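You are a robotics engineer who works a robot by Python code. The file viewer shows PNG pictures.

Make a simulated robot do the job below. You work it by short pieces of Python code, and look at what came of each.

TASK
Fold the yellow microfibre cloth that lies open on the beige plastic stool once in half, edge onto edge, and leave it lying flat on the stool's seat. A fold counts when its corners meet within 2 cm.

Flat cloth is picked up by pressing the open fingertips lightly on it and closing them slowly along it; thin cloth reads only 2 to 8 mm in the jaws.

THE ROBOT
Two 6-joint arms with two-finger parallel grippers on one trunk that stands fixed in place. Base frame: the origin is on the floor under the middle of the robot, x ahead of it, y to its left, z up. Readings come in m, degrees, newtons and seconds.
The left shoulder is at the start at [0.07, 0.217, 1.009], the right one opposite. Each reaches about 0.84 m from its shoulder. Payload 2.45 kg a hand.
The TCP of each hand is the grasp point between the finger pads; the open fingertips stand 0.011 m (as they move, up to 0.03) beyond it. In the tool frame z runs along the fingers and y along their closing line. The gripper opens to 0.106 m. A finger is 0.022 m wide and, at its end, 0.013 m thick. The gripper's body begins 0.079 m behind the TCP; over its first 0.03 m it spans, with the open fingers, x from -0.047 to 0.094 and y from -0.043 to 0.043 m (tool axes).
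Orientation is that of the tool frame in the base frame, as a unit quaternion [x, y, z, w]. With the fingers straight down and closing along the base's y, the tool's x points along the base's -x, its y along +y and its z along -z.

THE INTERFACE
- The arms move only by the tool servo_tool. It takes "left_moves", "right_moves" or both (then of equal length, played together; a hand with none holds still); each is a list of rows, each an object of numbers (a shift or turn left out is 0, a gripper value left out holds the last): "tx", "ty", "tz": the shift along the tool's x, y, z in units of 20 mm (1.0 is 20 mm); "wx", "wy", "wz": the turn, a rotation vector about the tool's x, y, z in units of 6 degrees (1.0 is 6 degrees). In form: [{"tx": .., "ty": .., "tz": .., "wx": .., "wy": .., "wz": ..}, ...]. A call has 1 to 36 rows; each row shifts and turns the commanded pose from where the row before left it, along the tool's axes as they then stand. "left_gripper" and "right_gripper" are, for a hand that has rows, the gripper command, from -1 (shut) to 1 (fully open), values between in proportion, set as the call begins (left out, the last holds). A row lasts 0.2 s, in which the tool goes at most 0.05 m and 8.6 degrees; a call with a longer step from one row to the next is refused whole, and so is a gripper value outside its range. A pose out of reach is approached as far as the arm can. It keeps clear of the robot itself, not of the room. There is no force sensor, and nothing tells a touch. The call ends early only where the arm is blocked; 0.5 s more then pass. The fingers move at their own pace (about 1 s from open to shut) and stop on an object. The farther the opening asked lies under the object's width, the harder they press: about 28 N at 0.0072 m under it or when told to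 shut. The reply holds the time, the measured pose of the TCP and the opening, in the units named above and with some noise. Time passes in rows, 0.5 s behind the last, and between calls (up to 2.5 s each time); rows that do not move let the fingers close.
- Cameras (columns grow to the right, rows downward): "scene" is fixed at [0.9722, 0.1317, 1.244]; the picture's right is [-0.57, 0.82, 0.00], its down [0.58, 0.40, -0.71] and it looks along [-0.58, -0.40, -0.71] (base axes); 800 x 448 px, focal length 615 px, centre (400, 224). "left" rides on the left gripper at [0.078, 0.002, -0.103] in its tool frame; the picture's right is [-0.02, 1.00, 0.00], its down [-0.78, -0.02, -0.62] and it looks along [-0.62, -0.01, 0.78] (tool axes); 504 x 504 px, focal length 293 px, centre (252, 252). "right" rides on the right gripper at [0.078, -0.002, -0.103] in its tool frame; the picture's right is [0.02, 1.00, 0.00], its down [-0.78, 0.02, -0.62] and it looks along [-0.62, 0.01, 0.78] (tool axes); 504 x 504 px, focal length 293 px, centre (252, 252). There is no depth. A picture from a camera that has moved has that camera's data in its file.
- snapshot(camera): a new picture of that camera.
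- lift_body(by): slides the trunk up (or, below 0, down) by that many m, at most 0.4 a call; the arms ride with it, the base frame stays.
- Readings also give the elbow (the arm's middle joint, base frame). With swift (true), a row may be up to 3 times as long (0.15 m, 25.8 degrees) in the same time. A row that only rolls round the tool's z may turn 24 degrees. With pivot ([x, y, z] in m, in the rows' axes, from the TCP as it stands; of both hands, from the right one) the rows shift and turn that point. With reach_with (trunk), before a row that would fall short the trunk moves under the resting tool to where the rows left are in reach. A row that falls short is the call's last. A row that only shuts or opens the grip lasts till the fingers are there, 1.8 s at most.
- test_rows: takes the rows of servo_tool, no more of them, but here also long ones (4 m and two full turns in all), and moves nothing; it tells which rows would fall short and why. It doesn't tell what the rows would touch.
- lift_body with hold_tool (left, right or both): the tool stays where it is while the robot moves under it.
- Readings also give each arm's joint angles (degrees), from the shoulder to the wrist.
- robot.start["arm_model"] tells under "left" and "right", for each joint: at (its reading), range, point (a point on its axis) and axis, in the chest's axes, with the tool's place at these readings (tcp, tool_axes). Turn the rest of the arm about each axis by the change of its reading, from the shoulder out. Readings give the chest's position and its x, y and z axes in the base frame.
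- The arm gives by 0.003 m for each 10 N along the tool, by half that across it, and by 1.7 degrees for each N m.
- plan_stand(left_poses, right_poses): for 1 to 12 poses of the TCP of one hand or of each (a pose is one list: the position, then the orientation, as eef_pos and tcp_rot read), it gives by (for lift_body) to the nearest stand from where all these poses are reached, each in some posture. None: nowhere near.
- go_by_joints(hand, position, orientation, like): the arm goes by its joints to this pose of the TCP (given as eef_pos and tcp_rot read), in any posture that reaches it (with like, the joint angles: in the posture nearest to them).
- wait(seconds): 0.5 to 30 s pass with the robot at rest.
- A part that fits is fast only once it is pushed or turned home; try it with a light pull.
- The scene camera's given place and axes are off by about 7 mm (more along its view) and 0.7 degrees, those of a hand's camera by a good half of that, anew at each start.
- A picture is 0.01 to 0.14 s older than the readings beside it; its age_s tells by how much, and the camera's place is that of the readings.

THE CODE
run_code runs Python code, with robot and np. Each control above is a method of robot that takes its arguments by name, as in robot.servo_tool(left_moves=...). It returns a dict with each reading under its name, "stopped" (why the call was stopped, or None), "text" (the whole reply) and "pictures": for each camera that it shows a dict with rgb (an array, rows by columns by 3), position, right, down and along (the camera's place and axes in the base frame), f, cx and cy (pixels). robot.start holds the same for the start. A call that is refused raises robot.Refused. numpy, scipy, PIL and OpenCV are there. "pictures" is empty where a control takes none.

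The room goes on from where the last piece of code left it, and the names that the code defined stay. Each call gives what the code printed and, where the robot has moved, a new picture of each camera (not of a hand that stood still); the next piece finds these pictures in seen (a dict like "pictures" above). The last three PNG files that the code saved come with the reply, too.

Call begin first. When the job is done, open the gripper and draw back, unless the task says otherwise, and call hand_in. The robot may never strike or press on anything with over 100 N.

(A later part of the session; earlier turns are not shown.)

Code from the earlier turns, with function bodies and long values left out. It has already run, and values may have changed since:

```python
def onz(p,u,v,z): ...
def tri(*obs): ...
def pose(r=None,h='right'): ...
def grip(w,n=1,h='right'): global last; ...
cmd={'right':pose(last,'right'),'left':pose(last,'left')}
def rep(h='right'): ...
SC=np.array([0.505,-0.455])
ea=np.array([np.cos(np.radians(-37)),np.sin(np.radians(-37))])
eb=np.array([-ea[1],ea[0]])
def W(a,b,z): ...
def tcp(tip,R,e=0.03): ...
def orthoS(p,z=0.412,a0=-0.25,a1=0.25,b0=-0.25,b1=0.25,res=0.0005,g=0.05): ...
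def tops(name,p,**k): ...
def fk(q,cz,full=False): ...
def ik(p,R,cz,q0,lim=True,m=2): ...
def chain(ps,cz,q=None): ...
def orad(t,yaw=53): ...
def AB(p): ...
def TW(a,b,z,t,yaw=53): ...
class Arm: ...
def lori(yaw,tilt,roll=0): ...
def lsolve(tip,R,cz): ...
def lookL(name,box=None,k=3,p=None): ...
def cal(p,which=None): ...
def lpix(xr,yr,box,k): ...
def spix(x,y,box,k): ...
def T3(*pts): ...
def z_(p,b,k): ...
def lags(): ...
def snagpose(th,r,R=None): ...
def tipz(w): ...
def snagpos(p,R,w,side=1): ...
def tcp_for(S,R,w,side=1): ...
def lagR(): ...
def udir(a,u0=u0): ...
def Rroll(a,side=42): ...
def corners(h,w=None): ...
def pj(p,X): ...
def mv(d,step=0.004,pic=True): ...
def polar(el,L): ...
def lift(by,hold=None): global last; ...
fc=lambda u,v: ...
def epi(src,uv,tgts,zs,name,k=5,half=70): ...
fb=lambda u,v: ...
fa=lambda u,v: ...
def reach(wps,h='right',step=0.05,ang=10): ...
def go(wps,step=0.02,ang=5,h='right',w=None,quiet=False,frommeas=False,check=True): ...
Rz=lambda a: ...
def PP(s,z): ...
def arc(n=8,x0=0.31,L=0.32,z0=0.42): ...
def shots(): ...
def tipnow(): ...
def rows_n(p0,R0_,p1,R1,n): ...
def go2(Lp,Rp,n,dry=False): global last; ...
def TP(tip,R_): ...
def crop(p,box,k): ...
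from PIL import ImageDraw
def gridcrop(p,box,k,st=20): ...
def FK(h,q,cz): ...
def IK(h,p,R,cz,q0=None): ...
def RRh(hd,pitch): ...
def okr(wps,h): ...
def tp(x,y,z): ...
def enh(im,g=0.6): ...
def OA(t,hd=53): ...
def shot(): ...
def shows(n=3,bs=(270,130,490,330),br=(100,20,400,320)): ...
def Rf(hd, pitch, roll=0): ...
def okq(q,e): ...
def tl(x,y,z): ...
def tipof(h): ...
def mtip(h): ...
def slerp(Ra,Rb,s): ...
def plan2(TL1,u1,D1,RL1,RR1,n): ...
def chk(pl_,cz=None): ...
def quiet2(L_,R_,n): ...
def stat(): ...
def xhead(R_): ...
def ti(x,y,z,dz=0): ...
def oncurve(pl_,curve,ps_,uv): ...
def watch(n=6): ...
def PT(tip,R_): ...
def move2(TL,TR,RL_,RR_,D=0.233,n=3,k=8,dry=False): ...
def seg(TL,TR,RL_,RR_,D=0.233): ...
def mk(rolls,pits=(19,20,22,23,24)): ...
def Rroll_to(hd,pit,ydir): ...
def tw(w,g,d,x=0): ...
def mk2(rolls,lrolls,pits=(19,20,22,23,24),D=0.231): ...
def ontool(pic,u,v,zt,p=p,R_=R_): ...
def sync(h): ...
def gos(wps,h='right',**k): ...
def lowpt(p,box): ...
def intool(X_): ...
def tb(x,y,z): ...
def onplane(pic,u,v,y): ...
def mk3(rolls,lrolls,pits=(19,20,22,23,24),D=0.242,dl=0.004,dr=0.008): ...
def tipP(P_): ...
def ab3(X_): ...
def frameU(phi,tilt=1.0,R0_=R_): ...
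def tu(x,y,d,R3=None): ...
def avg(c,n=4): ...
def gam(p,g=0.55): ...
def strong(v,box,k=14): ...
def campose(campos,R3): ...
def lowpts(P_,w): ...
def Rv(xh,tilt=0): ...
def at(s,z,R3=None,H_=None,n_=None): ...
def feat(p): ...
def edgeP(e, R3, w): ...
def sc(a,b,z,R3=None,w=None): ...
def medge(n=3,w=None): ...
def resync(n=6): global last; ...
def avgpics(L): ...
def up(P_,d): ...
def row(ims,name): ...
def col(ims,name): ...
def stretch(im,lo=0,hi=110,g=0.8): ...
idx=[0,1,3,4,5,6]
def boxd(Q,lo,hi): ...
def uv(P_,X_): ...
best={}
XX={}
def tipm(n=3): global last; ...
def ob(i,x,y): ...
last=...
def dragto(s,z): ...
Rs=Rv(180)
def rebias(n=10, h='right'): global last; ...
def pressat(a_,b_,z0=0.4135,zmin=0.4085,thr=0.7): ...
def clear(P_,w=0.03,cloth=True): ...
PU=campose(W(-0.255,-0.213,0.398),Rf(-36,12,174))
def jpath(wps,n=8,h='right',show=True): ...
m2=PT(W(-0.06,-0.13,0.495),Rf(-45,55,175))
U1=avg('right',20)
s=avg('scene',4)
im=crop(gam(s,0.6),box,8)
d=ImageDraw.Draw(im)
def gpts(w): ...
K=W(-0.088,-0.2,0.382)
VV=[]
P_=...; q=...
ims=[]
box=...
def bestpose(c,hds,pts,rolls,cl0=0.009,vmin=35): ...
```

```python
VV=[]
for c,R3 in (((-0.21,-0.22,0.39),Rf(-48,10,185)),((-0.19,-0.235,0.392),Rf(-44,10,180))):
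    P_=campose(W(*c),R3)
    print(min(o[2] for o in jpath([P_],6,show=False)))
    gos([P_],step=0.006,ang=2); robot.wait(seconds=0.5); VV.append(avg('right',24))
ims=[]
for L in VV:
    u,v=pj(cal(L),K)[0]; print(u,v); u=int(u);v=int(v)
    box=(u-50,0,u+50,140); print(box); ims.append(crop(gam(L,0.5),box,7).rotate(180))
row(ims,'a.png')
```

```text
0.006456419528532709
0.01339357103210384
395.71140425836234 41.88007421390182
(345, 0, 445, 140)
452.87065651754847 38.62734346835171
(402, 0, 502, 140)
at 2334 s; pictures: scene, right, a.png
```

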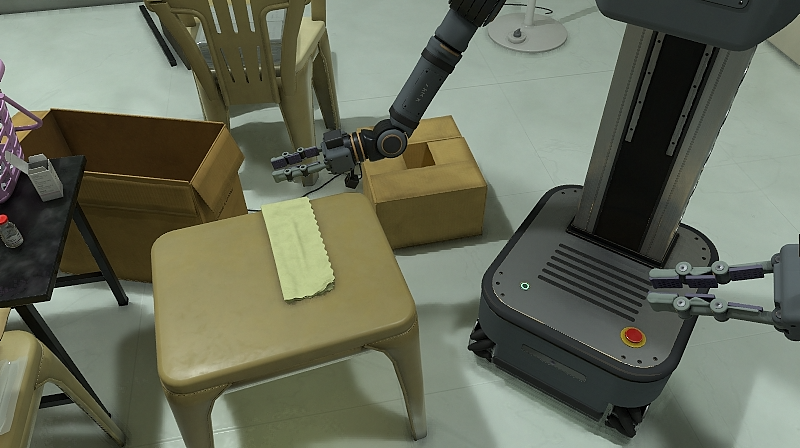

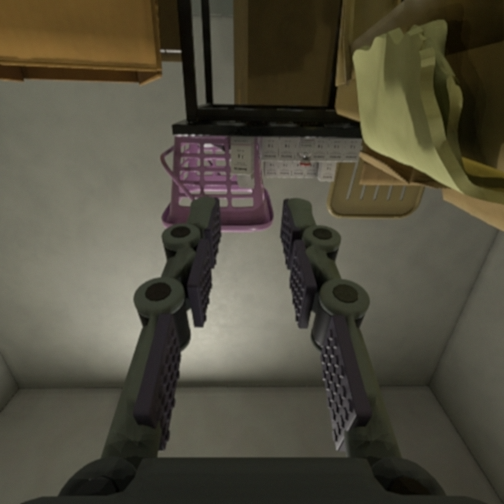

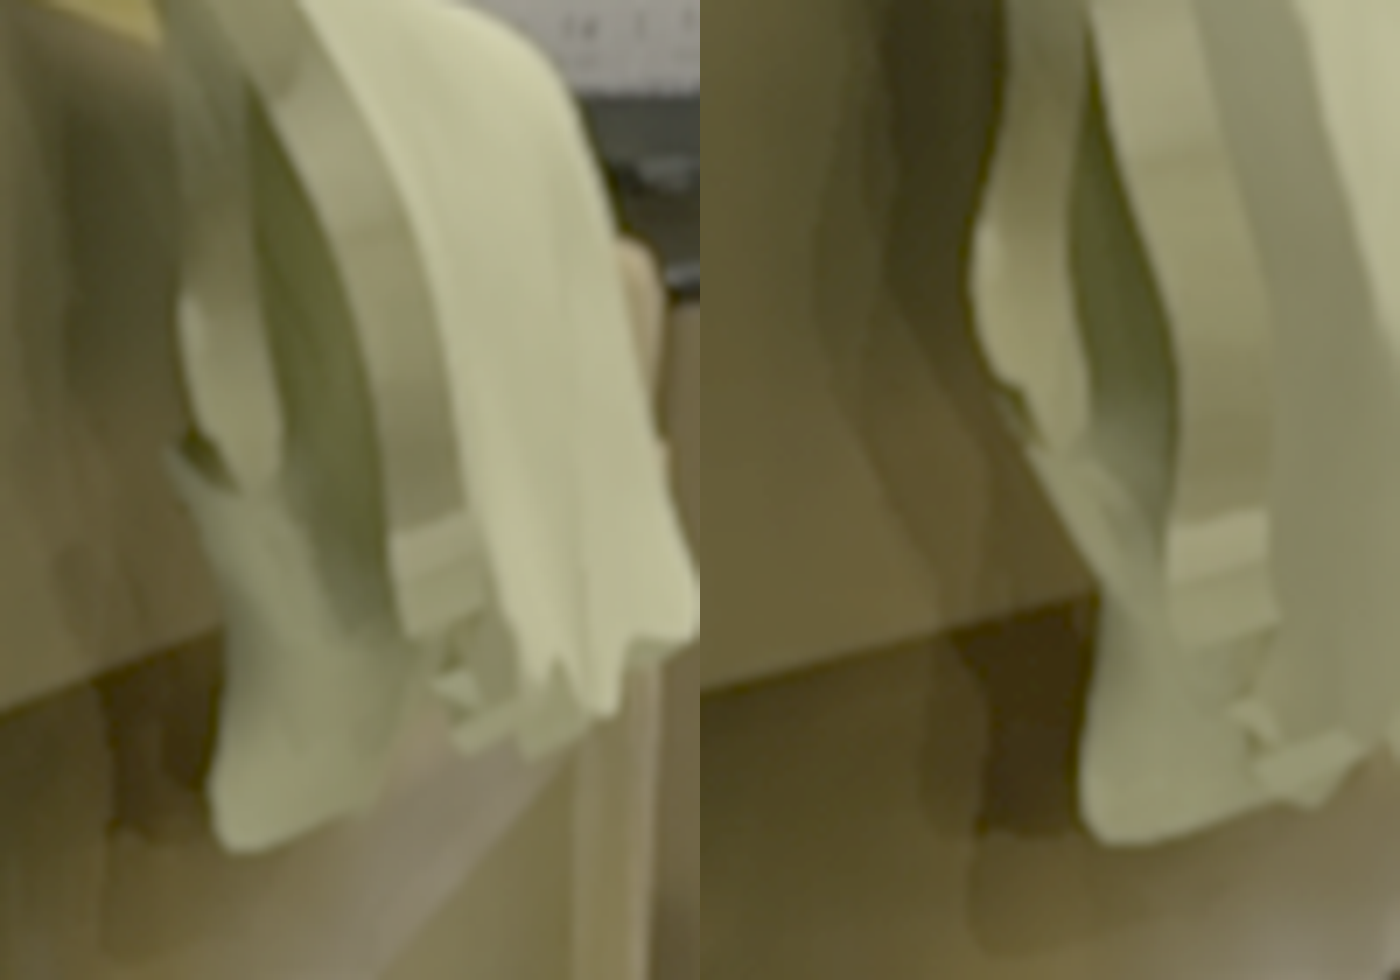

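```python
V0,V1,UU=cal(VV[0]),cal(VV[1]),cal(U1)
o0=lambda x,y:(V0,445-x/7,140-y/7); o1=lambda x,y:(V1,502-(x-700)/7,140-y/7); oU=lambda x,y:(UU,331-x/8,164-y/8)
FF={'lowest':[o0(235,848),o1(1120,842),oU(400,858)],'top tip':[o0(452,685),o1(1245,712),oU(578,800)],'flap end':[o0(178,440),o1(1005,398),oU(392,548)],'turn':[o0(240,490),o1(1050,455),oU(424,603)],'topwall':[o0(395,540),o1(1170,528),oU(552,708)]}
for k,o in FF.items():
    x,r=tri(*o); XX[k]=x; print(k,ab3(x),np.round(np.array(r)*1000,1))
```

```text
lowest [ -48. -188.  372.] [0.6 0.8 1.1]
top tip [ -74. -202.  380.] [0.2 0.5 0.6]
flap end [ -70. -187.  391.] [0.3 1.1 1.3]
turn [ -70. -190.  389.] [0.3 0.7 0.9]
topwall [ -81. -200.  386.] [0.2 0.1 0.3]
at 2334 s; pictures: none, as the robot has not moved
```

```python
Pn=up(cmd['right'],0.055)
print(min(o[2] for o in jpath([Pn,m2],6,show=False)))
gos([Pn],step=0.008); gos([m2],ang=3)
gos([PT(W(-0.054,-0.125,0.47),Rs)],ang=4)
grip(0.0,4)
gos([PT(W(-0.054,-0.125,0.428),Rs)],step=0.008); rebias(10)
gos([PT(W(-0.054,-0.125,0.415),Rs)],step=0.003); gos([PT(W(-0.054,-0.125,0.4108),Rs)],step=0.001)
t=tipm(4); print(ab3(t),t[2]); ims=[avg('right',2)]
gos([PT(W(-0.054,-0.115,0.4108),Rs)],step=0.002); t=tipm(2); print(ab3(t),t[2]); ims.append(avg('right',2))
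gos([PT(W(-0.054,-0.107,0.4108),Rs)],step=0.002); t=tipm(2); print(ab3(t),t[2]); ims.append(avg('right',2))
row([crop(gam(p,0.7),(40,0,320,300),2) for p in ims],'a.png')
```

```text
0.02225573388270033
bias [ 0.4  0.6 -1. ]
[ -53. -124.  412.] 0.4122007799890801
[ -53. -115.  411.] 0.41050077998908013
[ -53. -107.  411.] 0.4107007799890801
at 2361 s; pictures: scene, right, a.png
```

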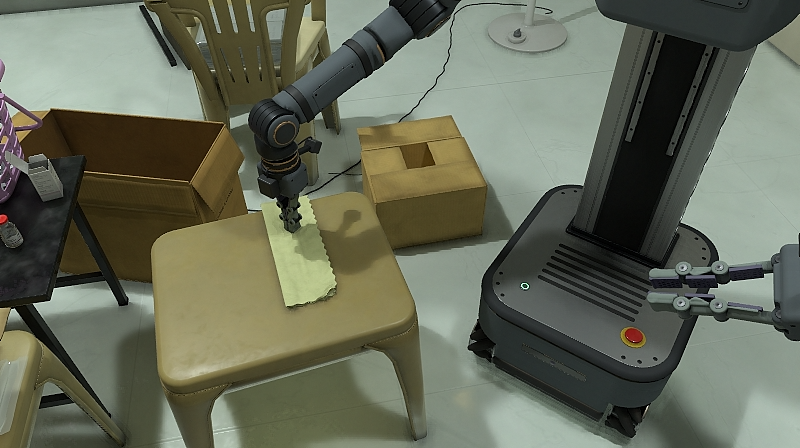

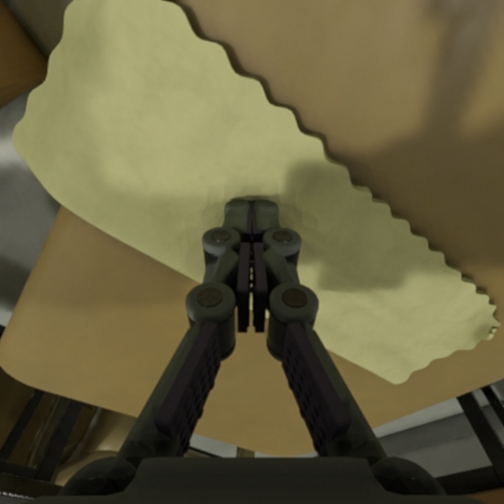

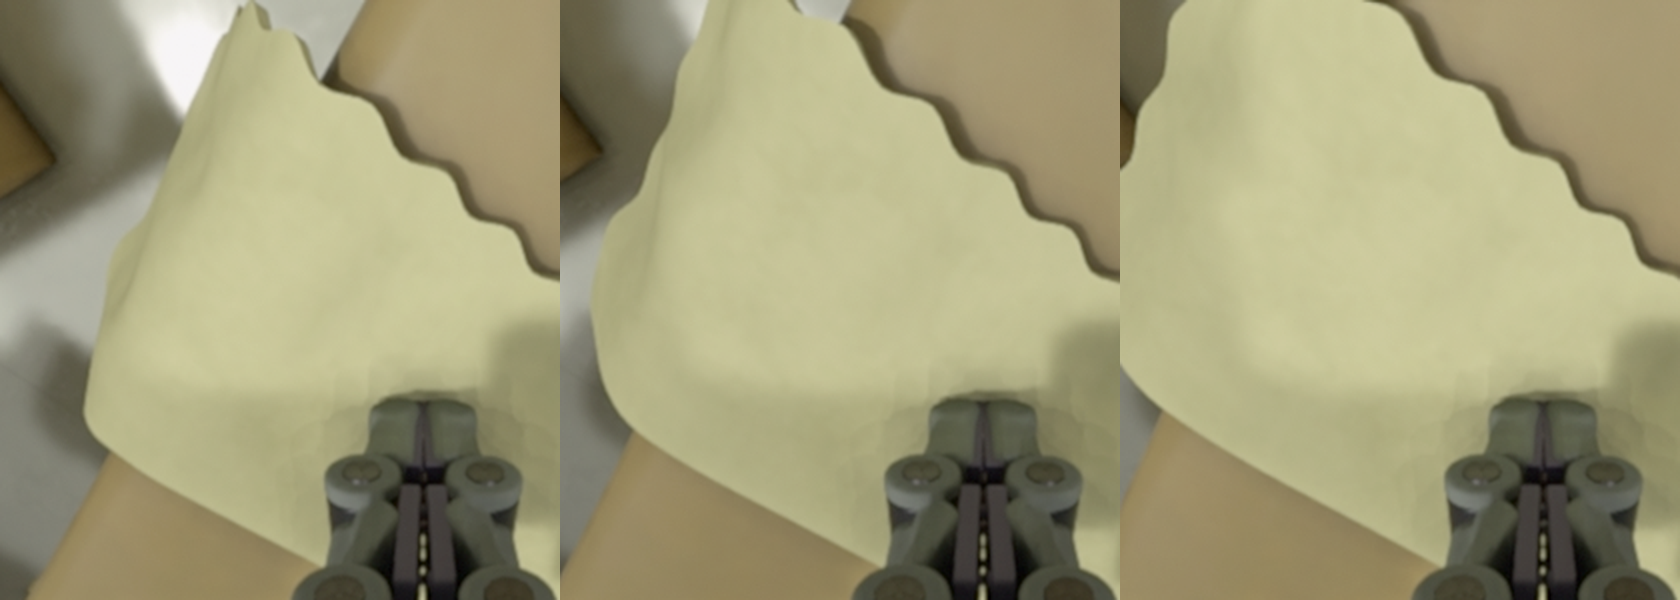

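```python
gos([PT(W(-0.054,-0.107,0.423),Rs)],step=0.002)
gos([PT(W(-0.06,-0.16,0.465),Rs)],step=0.01); T1=avg('right',4)
grip(0.03,3)
gos([PT(W(-0.06,-0.14,0.485),Rs)]); gos([m2],ang=4); gos([up(PU,0.05)],ang=3); gos([PU],step=0.006)
robot.wait(seconds=0.5); U2=avg('right',20)
a=gridcrop(gam(U2,0.5),(200,70,340,200),6,10); b=gridcrop(gam(T1,0.7),(100,30,360,290),3)
row([a,b],'a.png')
```

```text
at 2377 s; pictures: scene, right, a.png
```

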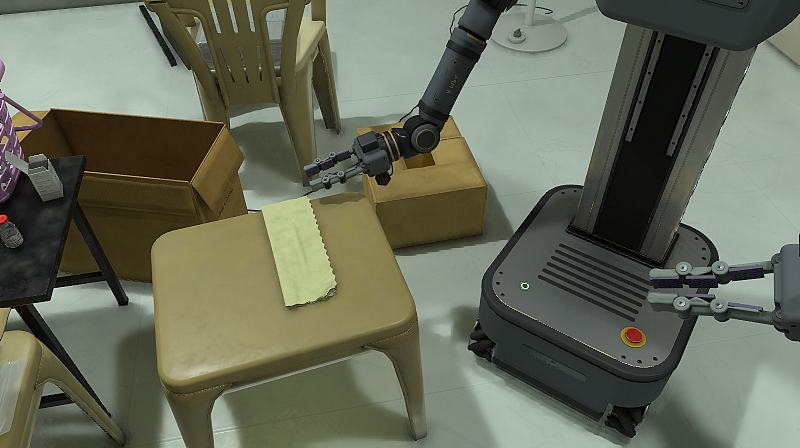

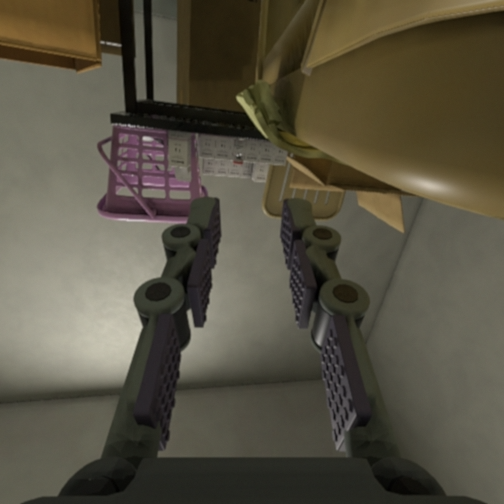

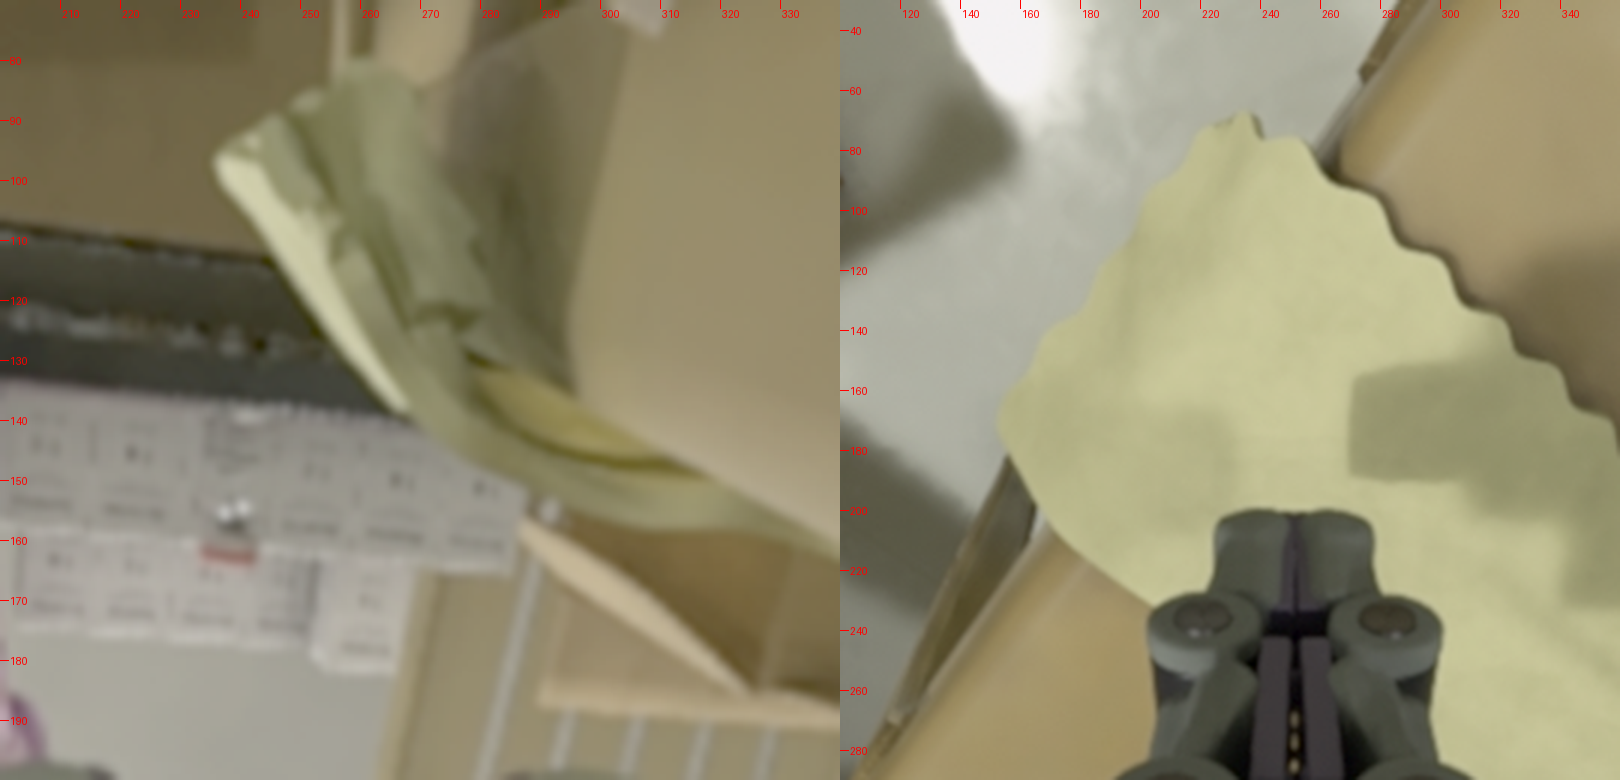

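```python
for cz in (1.007,1.06):
  for hd in (-37,-50):
    for pitch in (15,28):
        for b_ in (-0.09,-0.17):
            P_=edgeP(W(-0.205,b_,0.412),Rf(hd,pitch,90),0.01)
            q,e,el=IK('right',P_[0],P_[1],cz,[-40,15,0,85,-90,-45,50]); print(cz,hd,pitch,b_,q.round(0)[idx],okq(q,e),el[3].round(2),el[5].round(2))
# seat's -a edge from earlier top view
q=cal(T1)
im=gridcrop(gam(T1,0.7),(0,0,504,504),2,40); im.save('a.png')
```

```text
1.007 -37 15 -0.09 [ -36.    6.   74. -122.  -46.   61.] True [-0.08 -0.25  0.75] [ 0.1  -0.26  0.48]
1.007 -37 15 -0.17 [ -40.   15.   71. -121.  -48.   70.] True [-0.09 -0.29  0.77] [ 0.05 -0.32  0.48]
1.007 -37 28 -0.09 [-42.  10.  90. -93. -33.  35.] True [-0.1  -0.27  0.77] [ 0.11 -0.27  0.53]
1.007 -37 28 -0.17 [-48.  21.  87. -95. -35.  50.] True [-0.12 -0.32  0.8 ] [ 0.07 -0.34  0.53]
1.007 -50 15 -0.09 [ -32.    1.   74. -110.  -52.   49.] True [-0.06 -0.22  0.74] [ 0.13 -0.22  0.48]
1.007 -50 15 -0.17 [ -37.   10.   74. -106.  -52.   57.] True [-0.08 -0.27  0.76] [ 0.09 -0.29  0.48]
1.007 -50 28 -0.09 [-38.   4.  89. -84. -43.  27.] True [-0.09 -0.24  0.75] [ 0.15 -0.24  0.53]
1.007 -50 28 -0.17 [-44.  15.  89. -81. -43.  37.] True [-0.11 -0.29  0.78] [ 0.1  -0.3   0.53]
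1.06 -37 15 -0.09 [ -25.    5.   52. -132.  -52.   72.] True [-0.03 -0.24  0.78] [ 0.1  -0.26  0.48]
1.06 -37 15 -0.17 [ -27.   12.   48. -132.  -54.   82.] True [-0.04 -0.28  0.79] [ 0.05 -0.32  0.48]
1.06 -37 28 -0.09 [ -34.    8.   73. -108.  -34.   51.] True [-0.07 -0.26  0.8 ] [ 0.11 -0.27  0.53]
1.06 -37 28 -0.17 [ -38.   16.   70. -112.  -35.   64.] True [-0.08 -0.3   0.82] [ 0.07 -0.34  0.53]
1.06 -50 15 -0.09 [ -21.    1.   52. -118.  -57.   62.] True [-0.01 -0.22  0.77] [ 0.13 -0.22  0.48]
1.06 -50 15 -0.17 [ -25.    8.   51. -116.  -55.   70.] True [-0.03 -0.26  0.78] [ 0.09 -0.29  0.48]
1.06 -50 28 -0.09 [-30.   3.  73. -95. -42.  40.] True [-0.05 -0.23  0.79] [ 0.15 -0.24  0.53]
1.06 -50 28 -0.17 [-35.  12.  72. -93. -41.  49.] True [-0.07 -0.28  0.8 ] [ 0.1  -0.3   0.53]
at 2377 s; pictures: a.png
```

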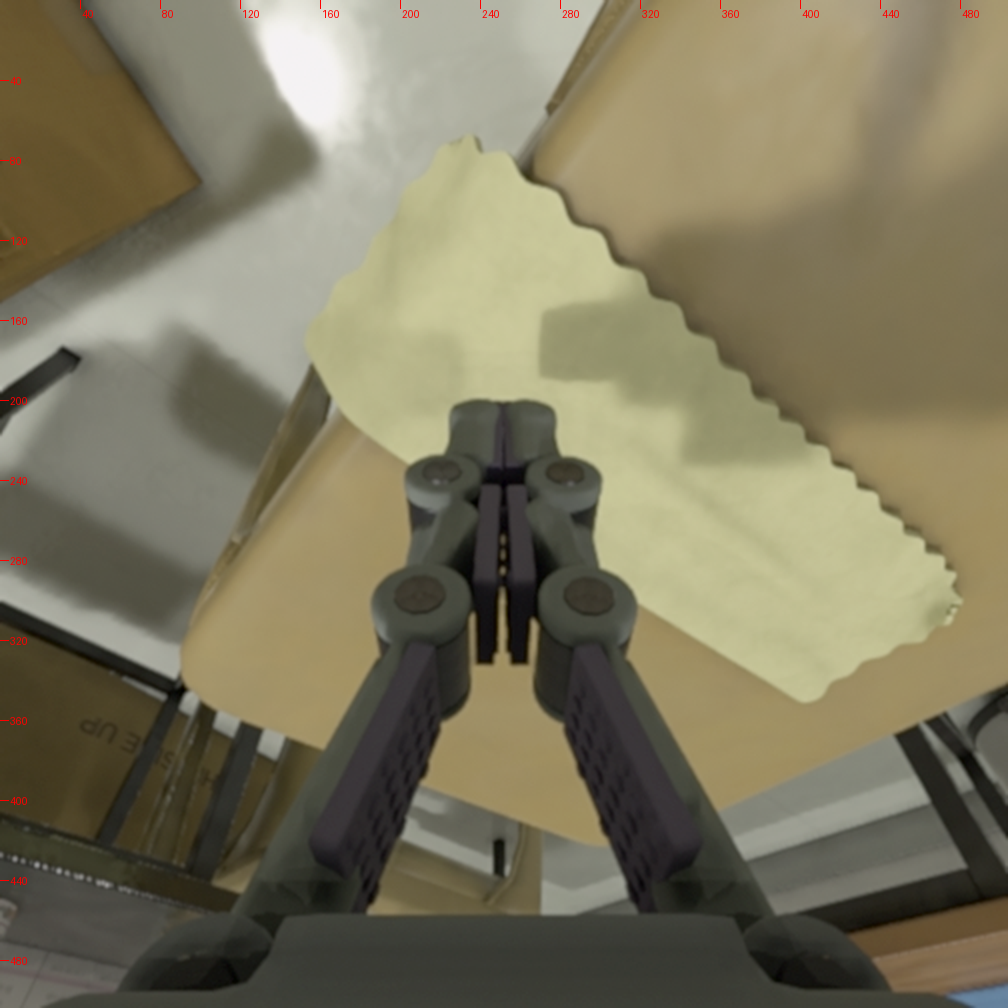

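```python
gos([up(PU,0.05)],step=0.008); gos([m2],ang=3)
gos([PT(W(-0.044,-0.06,0.47),Rs)],ang=4)
grip(0.0,4)
gos([PT(W(-0.044,-0.06,0.428),Rs)],step=0.008); rebias(10)
gos([PT(W(-0.044,-0.06,0.415),Rs)],step=0.003); gos([PT(W(-0.044,-0.06,0.4108),Rs)],step=0.001)
t=tipm(4); print(ab3(t),t[2]); ss=[avg('scene',2)]
gos([PT(W(-0.046,-0.04,0.4108),Rs)],step=0.003); t=tipm(3); print(ab3(t),t[2]); ss.append(avg('scene',2))
gos([PT(W(-0.052,-0.008,0.4108),Rs)],step=0.003); t=tipm(3); print(ab3(t),t[2]); ss.append(avg('scene',2))
row([gridcrop(s,(245,180,375,350),4) for s in ss],'a.png')
```

```text
bias [1.  1.4 0.4]
[-44. -60. 411.] 0.41110050999510994
[-45. -40. 411.] 0.4113005799934801
[-52.  -8. 411.] 0.41110077998908007
at 2407 s; pictures: scene, right, a.png
```

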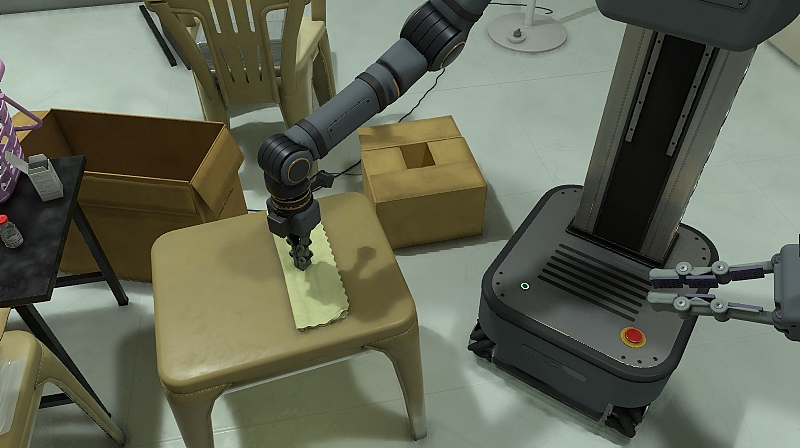

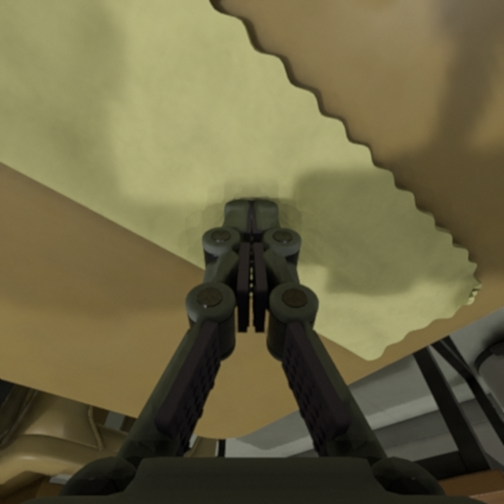

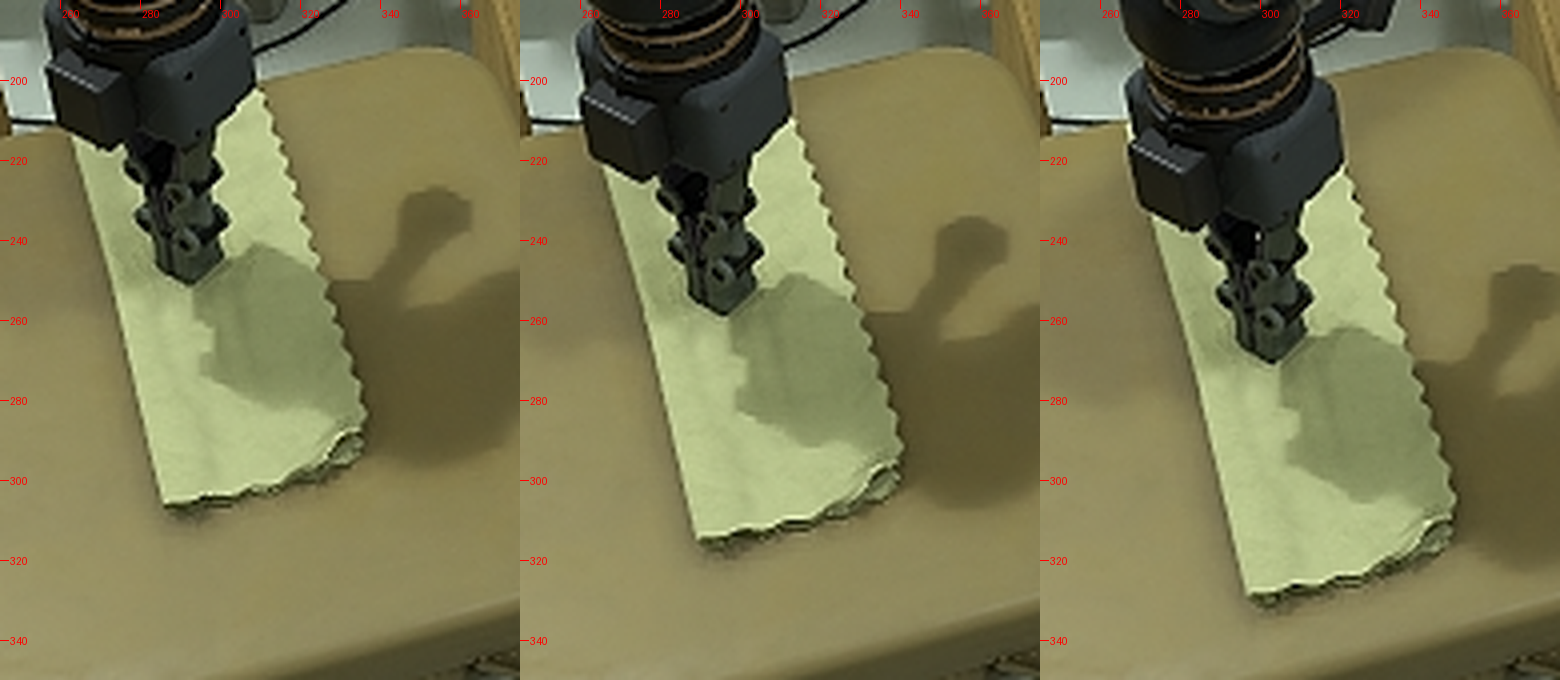

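```python
ss=[]
for a_,b_ in ((-0.085,0.0),(-0.12,0.003),(-0.15,0.003)):
    gos([PT(W(a_,b_,0.4108),Rs)],step=0.003); t=tipm(3); print(ab3(t),t[2]); ss.append(avg('scene',2))
row([gridcrop(s,(275,180,425,350),3) for s in ss],'a.png')
```

```text
[-84.  -0. 412.] 0.41180077998908016
[-120.    3.  411.] 0.4113014999625009
[-150.    3.  411.] 0.41050149996250096
at 2419 s; pictures: scene, right, a.png
```

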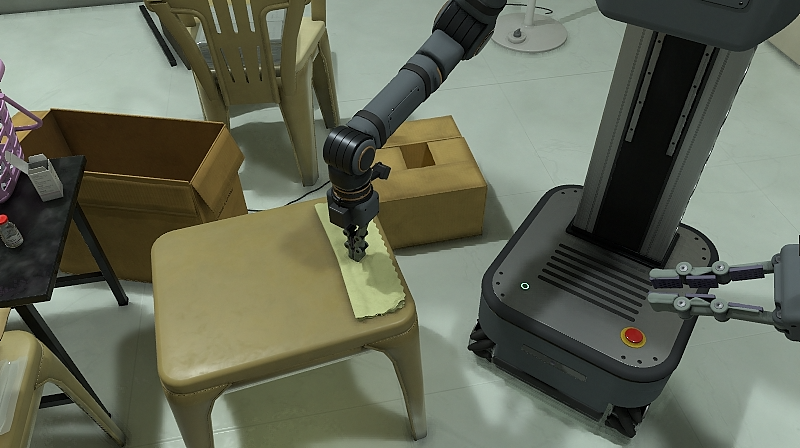

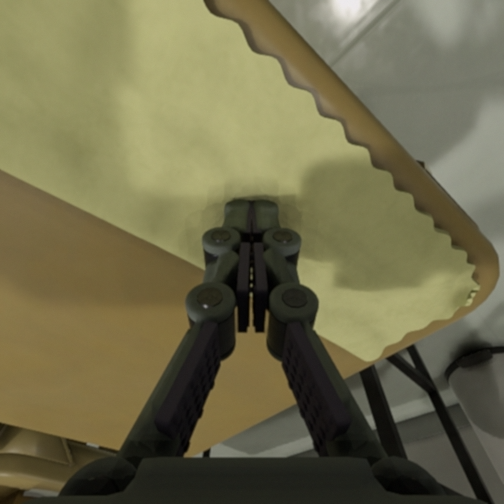

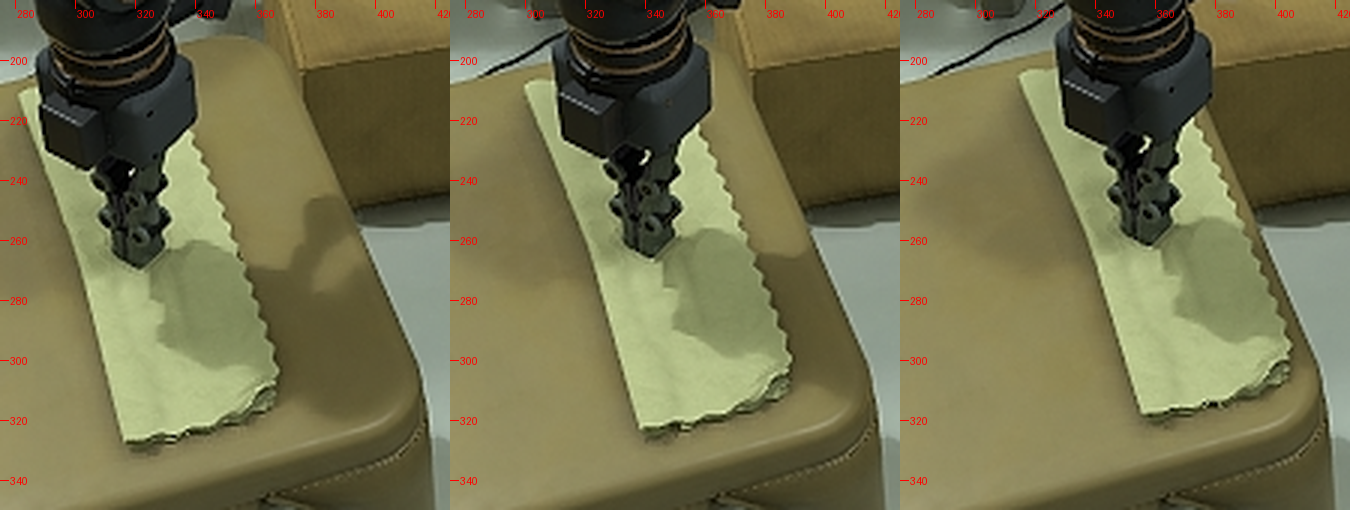

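```python
gos([PT(W(-0.15,0.003,0.423),Rs)],step=0.002)
gos([PT(W(-0.145,-0.095,0.455),Rs)],step=0.01); robot.wait(seconds=0.5); T2=avg('right',4)
gridcrop(gam(T2,0.7),(80,0,440,300),3).save('a.png')
```

```text
at 2424 s; pictures: scene, right, a.png
```

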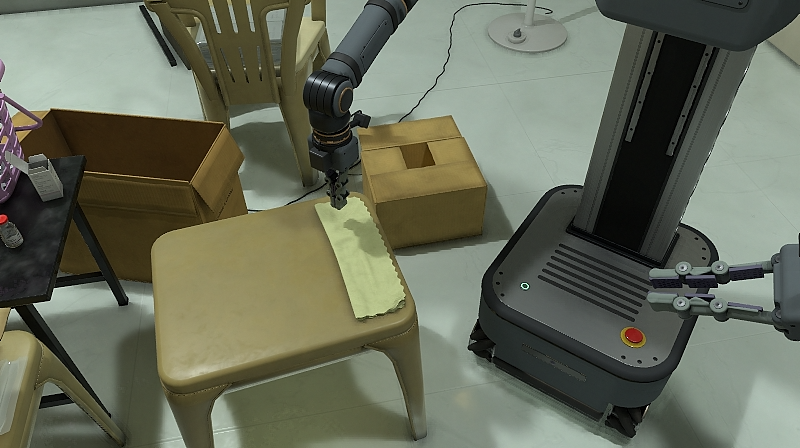

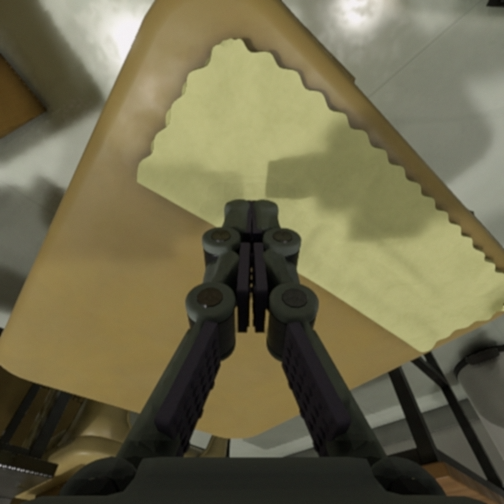

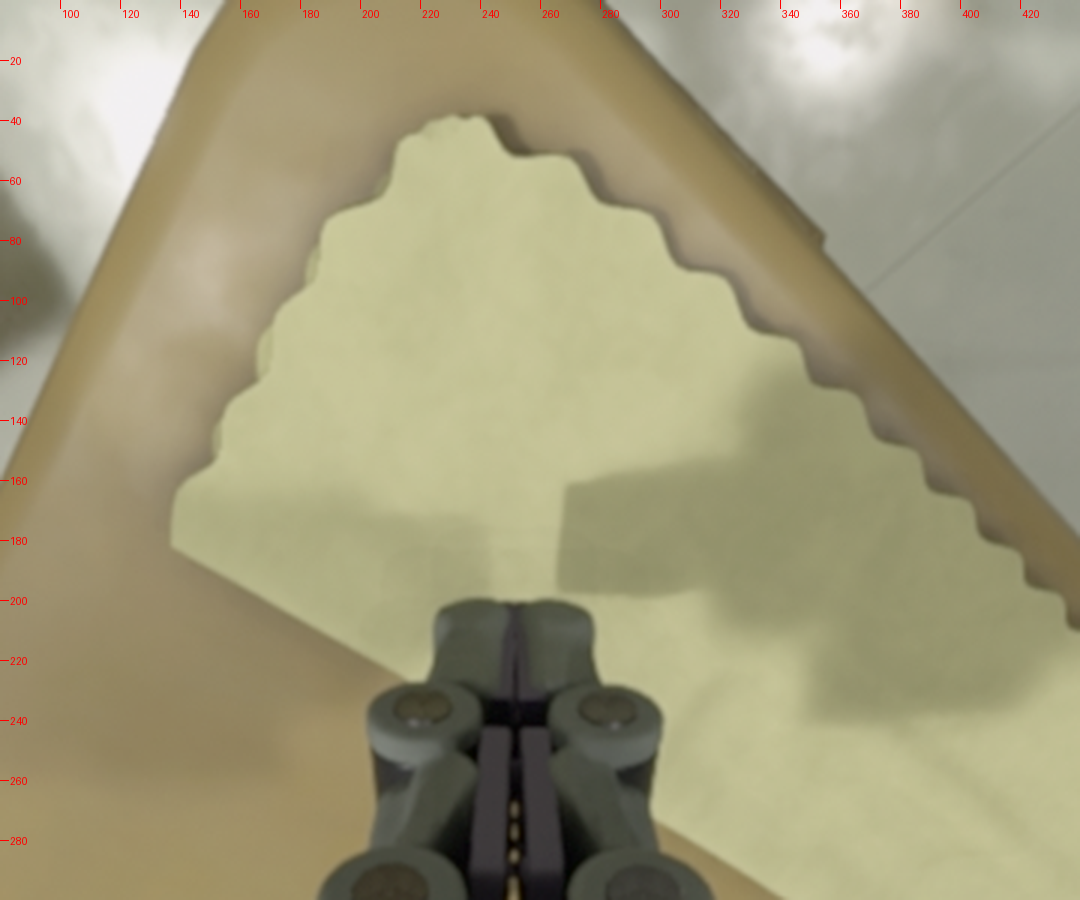

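```python
q=cal(T2)
for u,v in ((282,0),(354,84),(400,135),(440,180)): print('seat -a edge',ab3(onz(q,u,v,0.39)))
for u,v in ((233,39),(270,52),(297,70),(321,92),(346,113),(387,150),(420,183),(137,182)): print('cloth',ab3(onz(q,u,v,0.418)))
```

```text
seat -a edge [-218. -132.  390.]
seat -a edge [-216.  -77.  390.]
seat -a edge [-215.  -32.  390.]
seat -a edge [-215.   15.  390.]
cloth [-193. -141.  418.]
cloth [-199. -126.  418.]
cloth [-201. -111.  418.]
cloth [-202.  -96.  418.]
cloth [-203.  -79.  418.]
cloth [-204.  -47.  418.]
cloth [-205.  -16.  418.]
cloth [-105. -146.  418.]
at 2424 s; pictures: none, as the robot has not moved
```

```python
gos([PT(W(-0.143,-0.095,0.428),Rs)],step=0.008); rebias(8)
gos([PT(W(-0.143,-0.095,0.415),Rs)],step=0.003); gos([PT(W(-0.143,-0.095,0.4106),Rs)],step=0.001)
t=tipm(4); print(ab3(t),t[2]); ims=[avg('right',2)]
gos([PT(W(-0.160,-0.095,0.4106),Rs)],step=0.002); t=tipm(2); print(ab3(t),t[2]); ims.append(avg('right',2))
gos([PT(W(-0.175,-0.095,0.4106),Rs)],step=0.002); t=tipm(2); print(ab3(t),t[2]); ims.append(avg('right',2))
row([crop(gam(p,0.7),(120,20,400,300),2) for p in ims],'a.png')
```

```text
bias [-1.2  1.1 -1.6]
[-141.  -95.  410.] 0.41010047999568
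[-158.  -95.  412.] 0.41150059999340005
[-172.  -95.  412.] 0.4120005999916001
at 2440 s; pictures: scene, right, a.png
```

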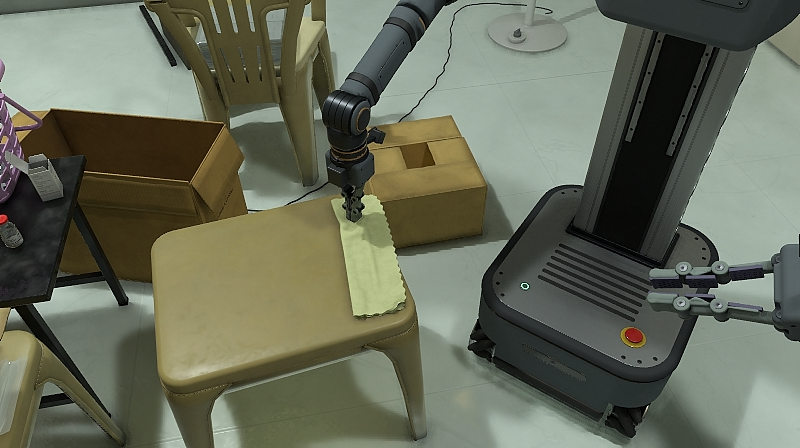

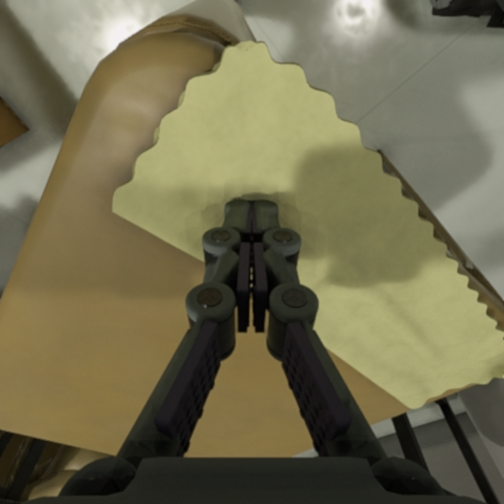

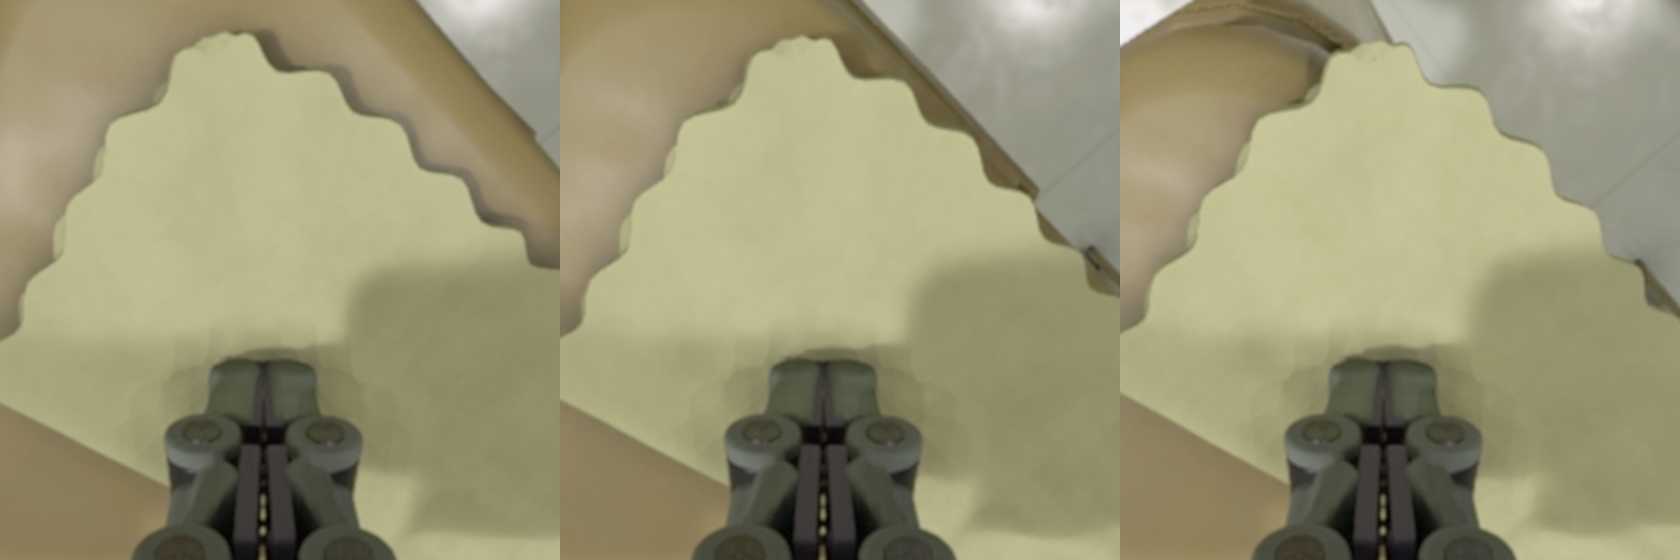

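```python
gos([PT(W(-0.175,-0.095,0.423),Rs)],step=0.002)
gos([PT(W(-0.175,-0.10,0.455),Rs)],step=0.008); robot.wait(seconds=0.5); T3=avg('right',4)
grip(0.02,3)
def clear(P_,w=0.02,cloth=True):
    Q=P_[0]+P_[1].apply(gpts(w)); Q=np.c_[(Q[:,:2]-SC)@ea,(Q[:,:2]-SC)@eb,Q[:,2]]
    r=0.012; ds=boxd(Q,[-.218+r,-.186+r,0],[.215-r,.165-r,.411-r])-r
    o=[ds,boxd(Q,[-1,-1,0],[1,1,.33])]
    if cloth: o+= [boxd(Q,[-.237,-.15,0.40],[-.11,.15,.426])]
    return min(o)
K=W(-0.22,-0.125,0.406)
m3=PT(W(-0.19,-0.10,0.49),Rf(-48,55,170))
_=jpath([PT(W(-0.175,-0.10,0.48),Rs),m3],3)
sv=last['right_joint angles']
for c in ((-0.31,-0.125,0.385),(-0.30,-0.16,0.385),(-0.30,-0.09,0.385)):
    out=[]
    for hd in range(-70,-20,5):
        for pitch in range(0,24,3):
            for roll in (150,165,180):
                P_=campose(W(*c),Rf(hd,pitch,roll)); u,v,dz=uv(P_,K)
                if dz<0 or not(100<u<404 and 50<v<180): continue
                cl=clear(P_)
                if cl<0.012: continue
                q,e,el=IK('right',P_[0],P_[1],1.007,[-35,10,0,70,-110,-50,150])
                if okq(q,e) and q[5]<-12 and q[0]>-60: out.append((round(float(cl),4),hd,pitch,roll,int(u),int(v),q.round(0)[idx].astype(int).tolist()))
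    out.sort(reverse=True); print(c,len(out))
    for x in out[:4]: print('  ',x)
```

```text
[-30.  56. 103.  51. -68.  11.] 0.0 0.037
[-31.  59. 104.  53. -67.  13.] 0.0 0.046
[-32.  62. 105.  55. -66.  15.] 0.0 0.054
[-45.  71. 114.  39. -52.  48.] 0.0 0.052
[-49.  61. 120.  14. -56.  69.] 0.0 0.052
[-48.  40. 122. -10. -61.  76.] 0.0 0.054
(-0.31, -0.125, 0.385) 14
   (0.024, -30, 0, 180, 211, 112, [-33, 12, 66, -137, -59, 167])
   (0.024, -35, 0, 180, 239, 112, [-33, 11, 66, -132, -60, 163])
   (0.024, -40, 0, 180, 267, 113, [-32, 10, 67, -127, -61, 159])
   (0.024, -45, 0, 180, 294, 115, [-32, 9, 67, -122, -63, 156])
(-0.3, -0.16, 0.385) 3
   (0.024, -35, 0, 180, 373, 124, [-33, 15, 64, -130, -61, 167])
   (0.017, -35, 3, 180, 370, 142, [-34, 15, 66, -128, -57, 165])
   (0.017, -40, 3, 180, 401, 146, [-34, 15, 66, -122, -58, 161])
(-0.3, -0.09, 0.385) 16
   (0.024, -35, 0, 180, 100, 120, [-30, 8, 67, -133, -58, 159])
   (0.024, -40, 0, 180, 132, 118, [-29, 7, 67, -128, -60, 156])
   (0.024, -45, 0, 180, 162, 116, [-28, 6, 67, -123, -62, 152])
   (0.024, -50, 0, 180, 191, 115, [-28, 5, 67, -119, -64, 149])
at 2445 s; pictures: scene, right
```

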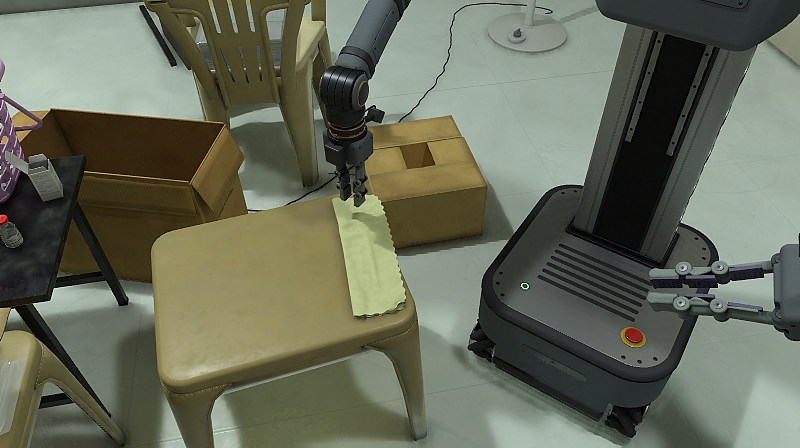

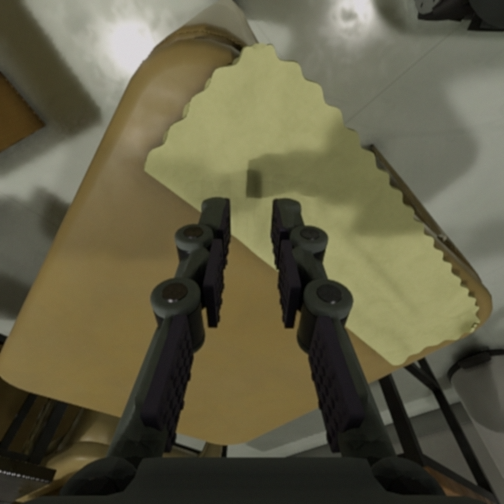

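```python
PB=campose(W(-0.305,-0.125,0.385),Rf(-42,1,180))
wps=[PT(W(-0.175,-0.10,0.48),Rs),m3,up(PB,0.04),PB]
o=jpath(wps,6,show=False); print(min(x[2] for x in o),min(x[0][0] for x in o))
gos(wps[:1]); gos([m3],ang=4); gos([up(PB,0.04)],ang=3); gos([PB],step=0.006); rep()
robot.wait(seconds=0.5); Ub=avg('right',24)
u,v=pj(cal(Ub),K)[0]; print(u,v)
col([gridcrop(gam(Ub,0.5),(150,70,430,180),5)],'a.png')
stretch(crop(Ub,(150,70,430,180),5),0,120,0.7).rotate(180).save('b.png')
```

```text
0.02166893012900678 -50.47368472306795
right pos [ 0.2668 -0.4409  0.4621] err [ 1.7286 -1.2896  0.9095] rot err [-0.3 -0.5 -0.4] w 0.0201 J [-31.8, 10.0, 0.0, 67.4, -123.6, -61.2, 156.9] elb [-0.0604, -0.2666, 0.7399] chest 1.0065 stop None
278.7863407065288 121.25188420744487
at 2456 s; pictures: scene, right, a.png, b.png
```

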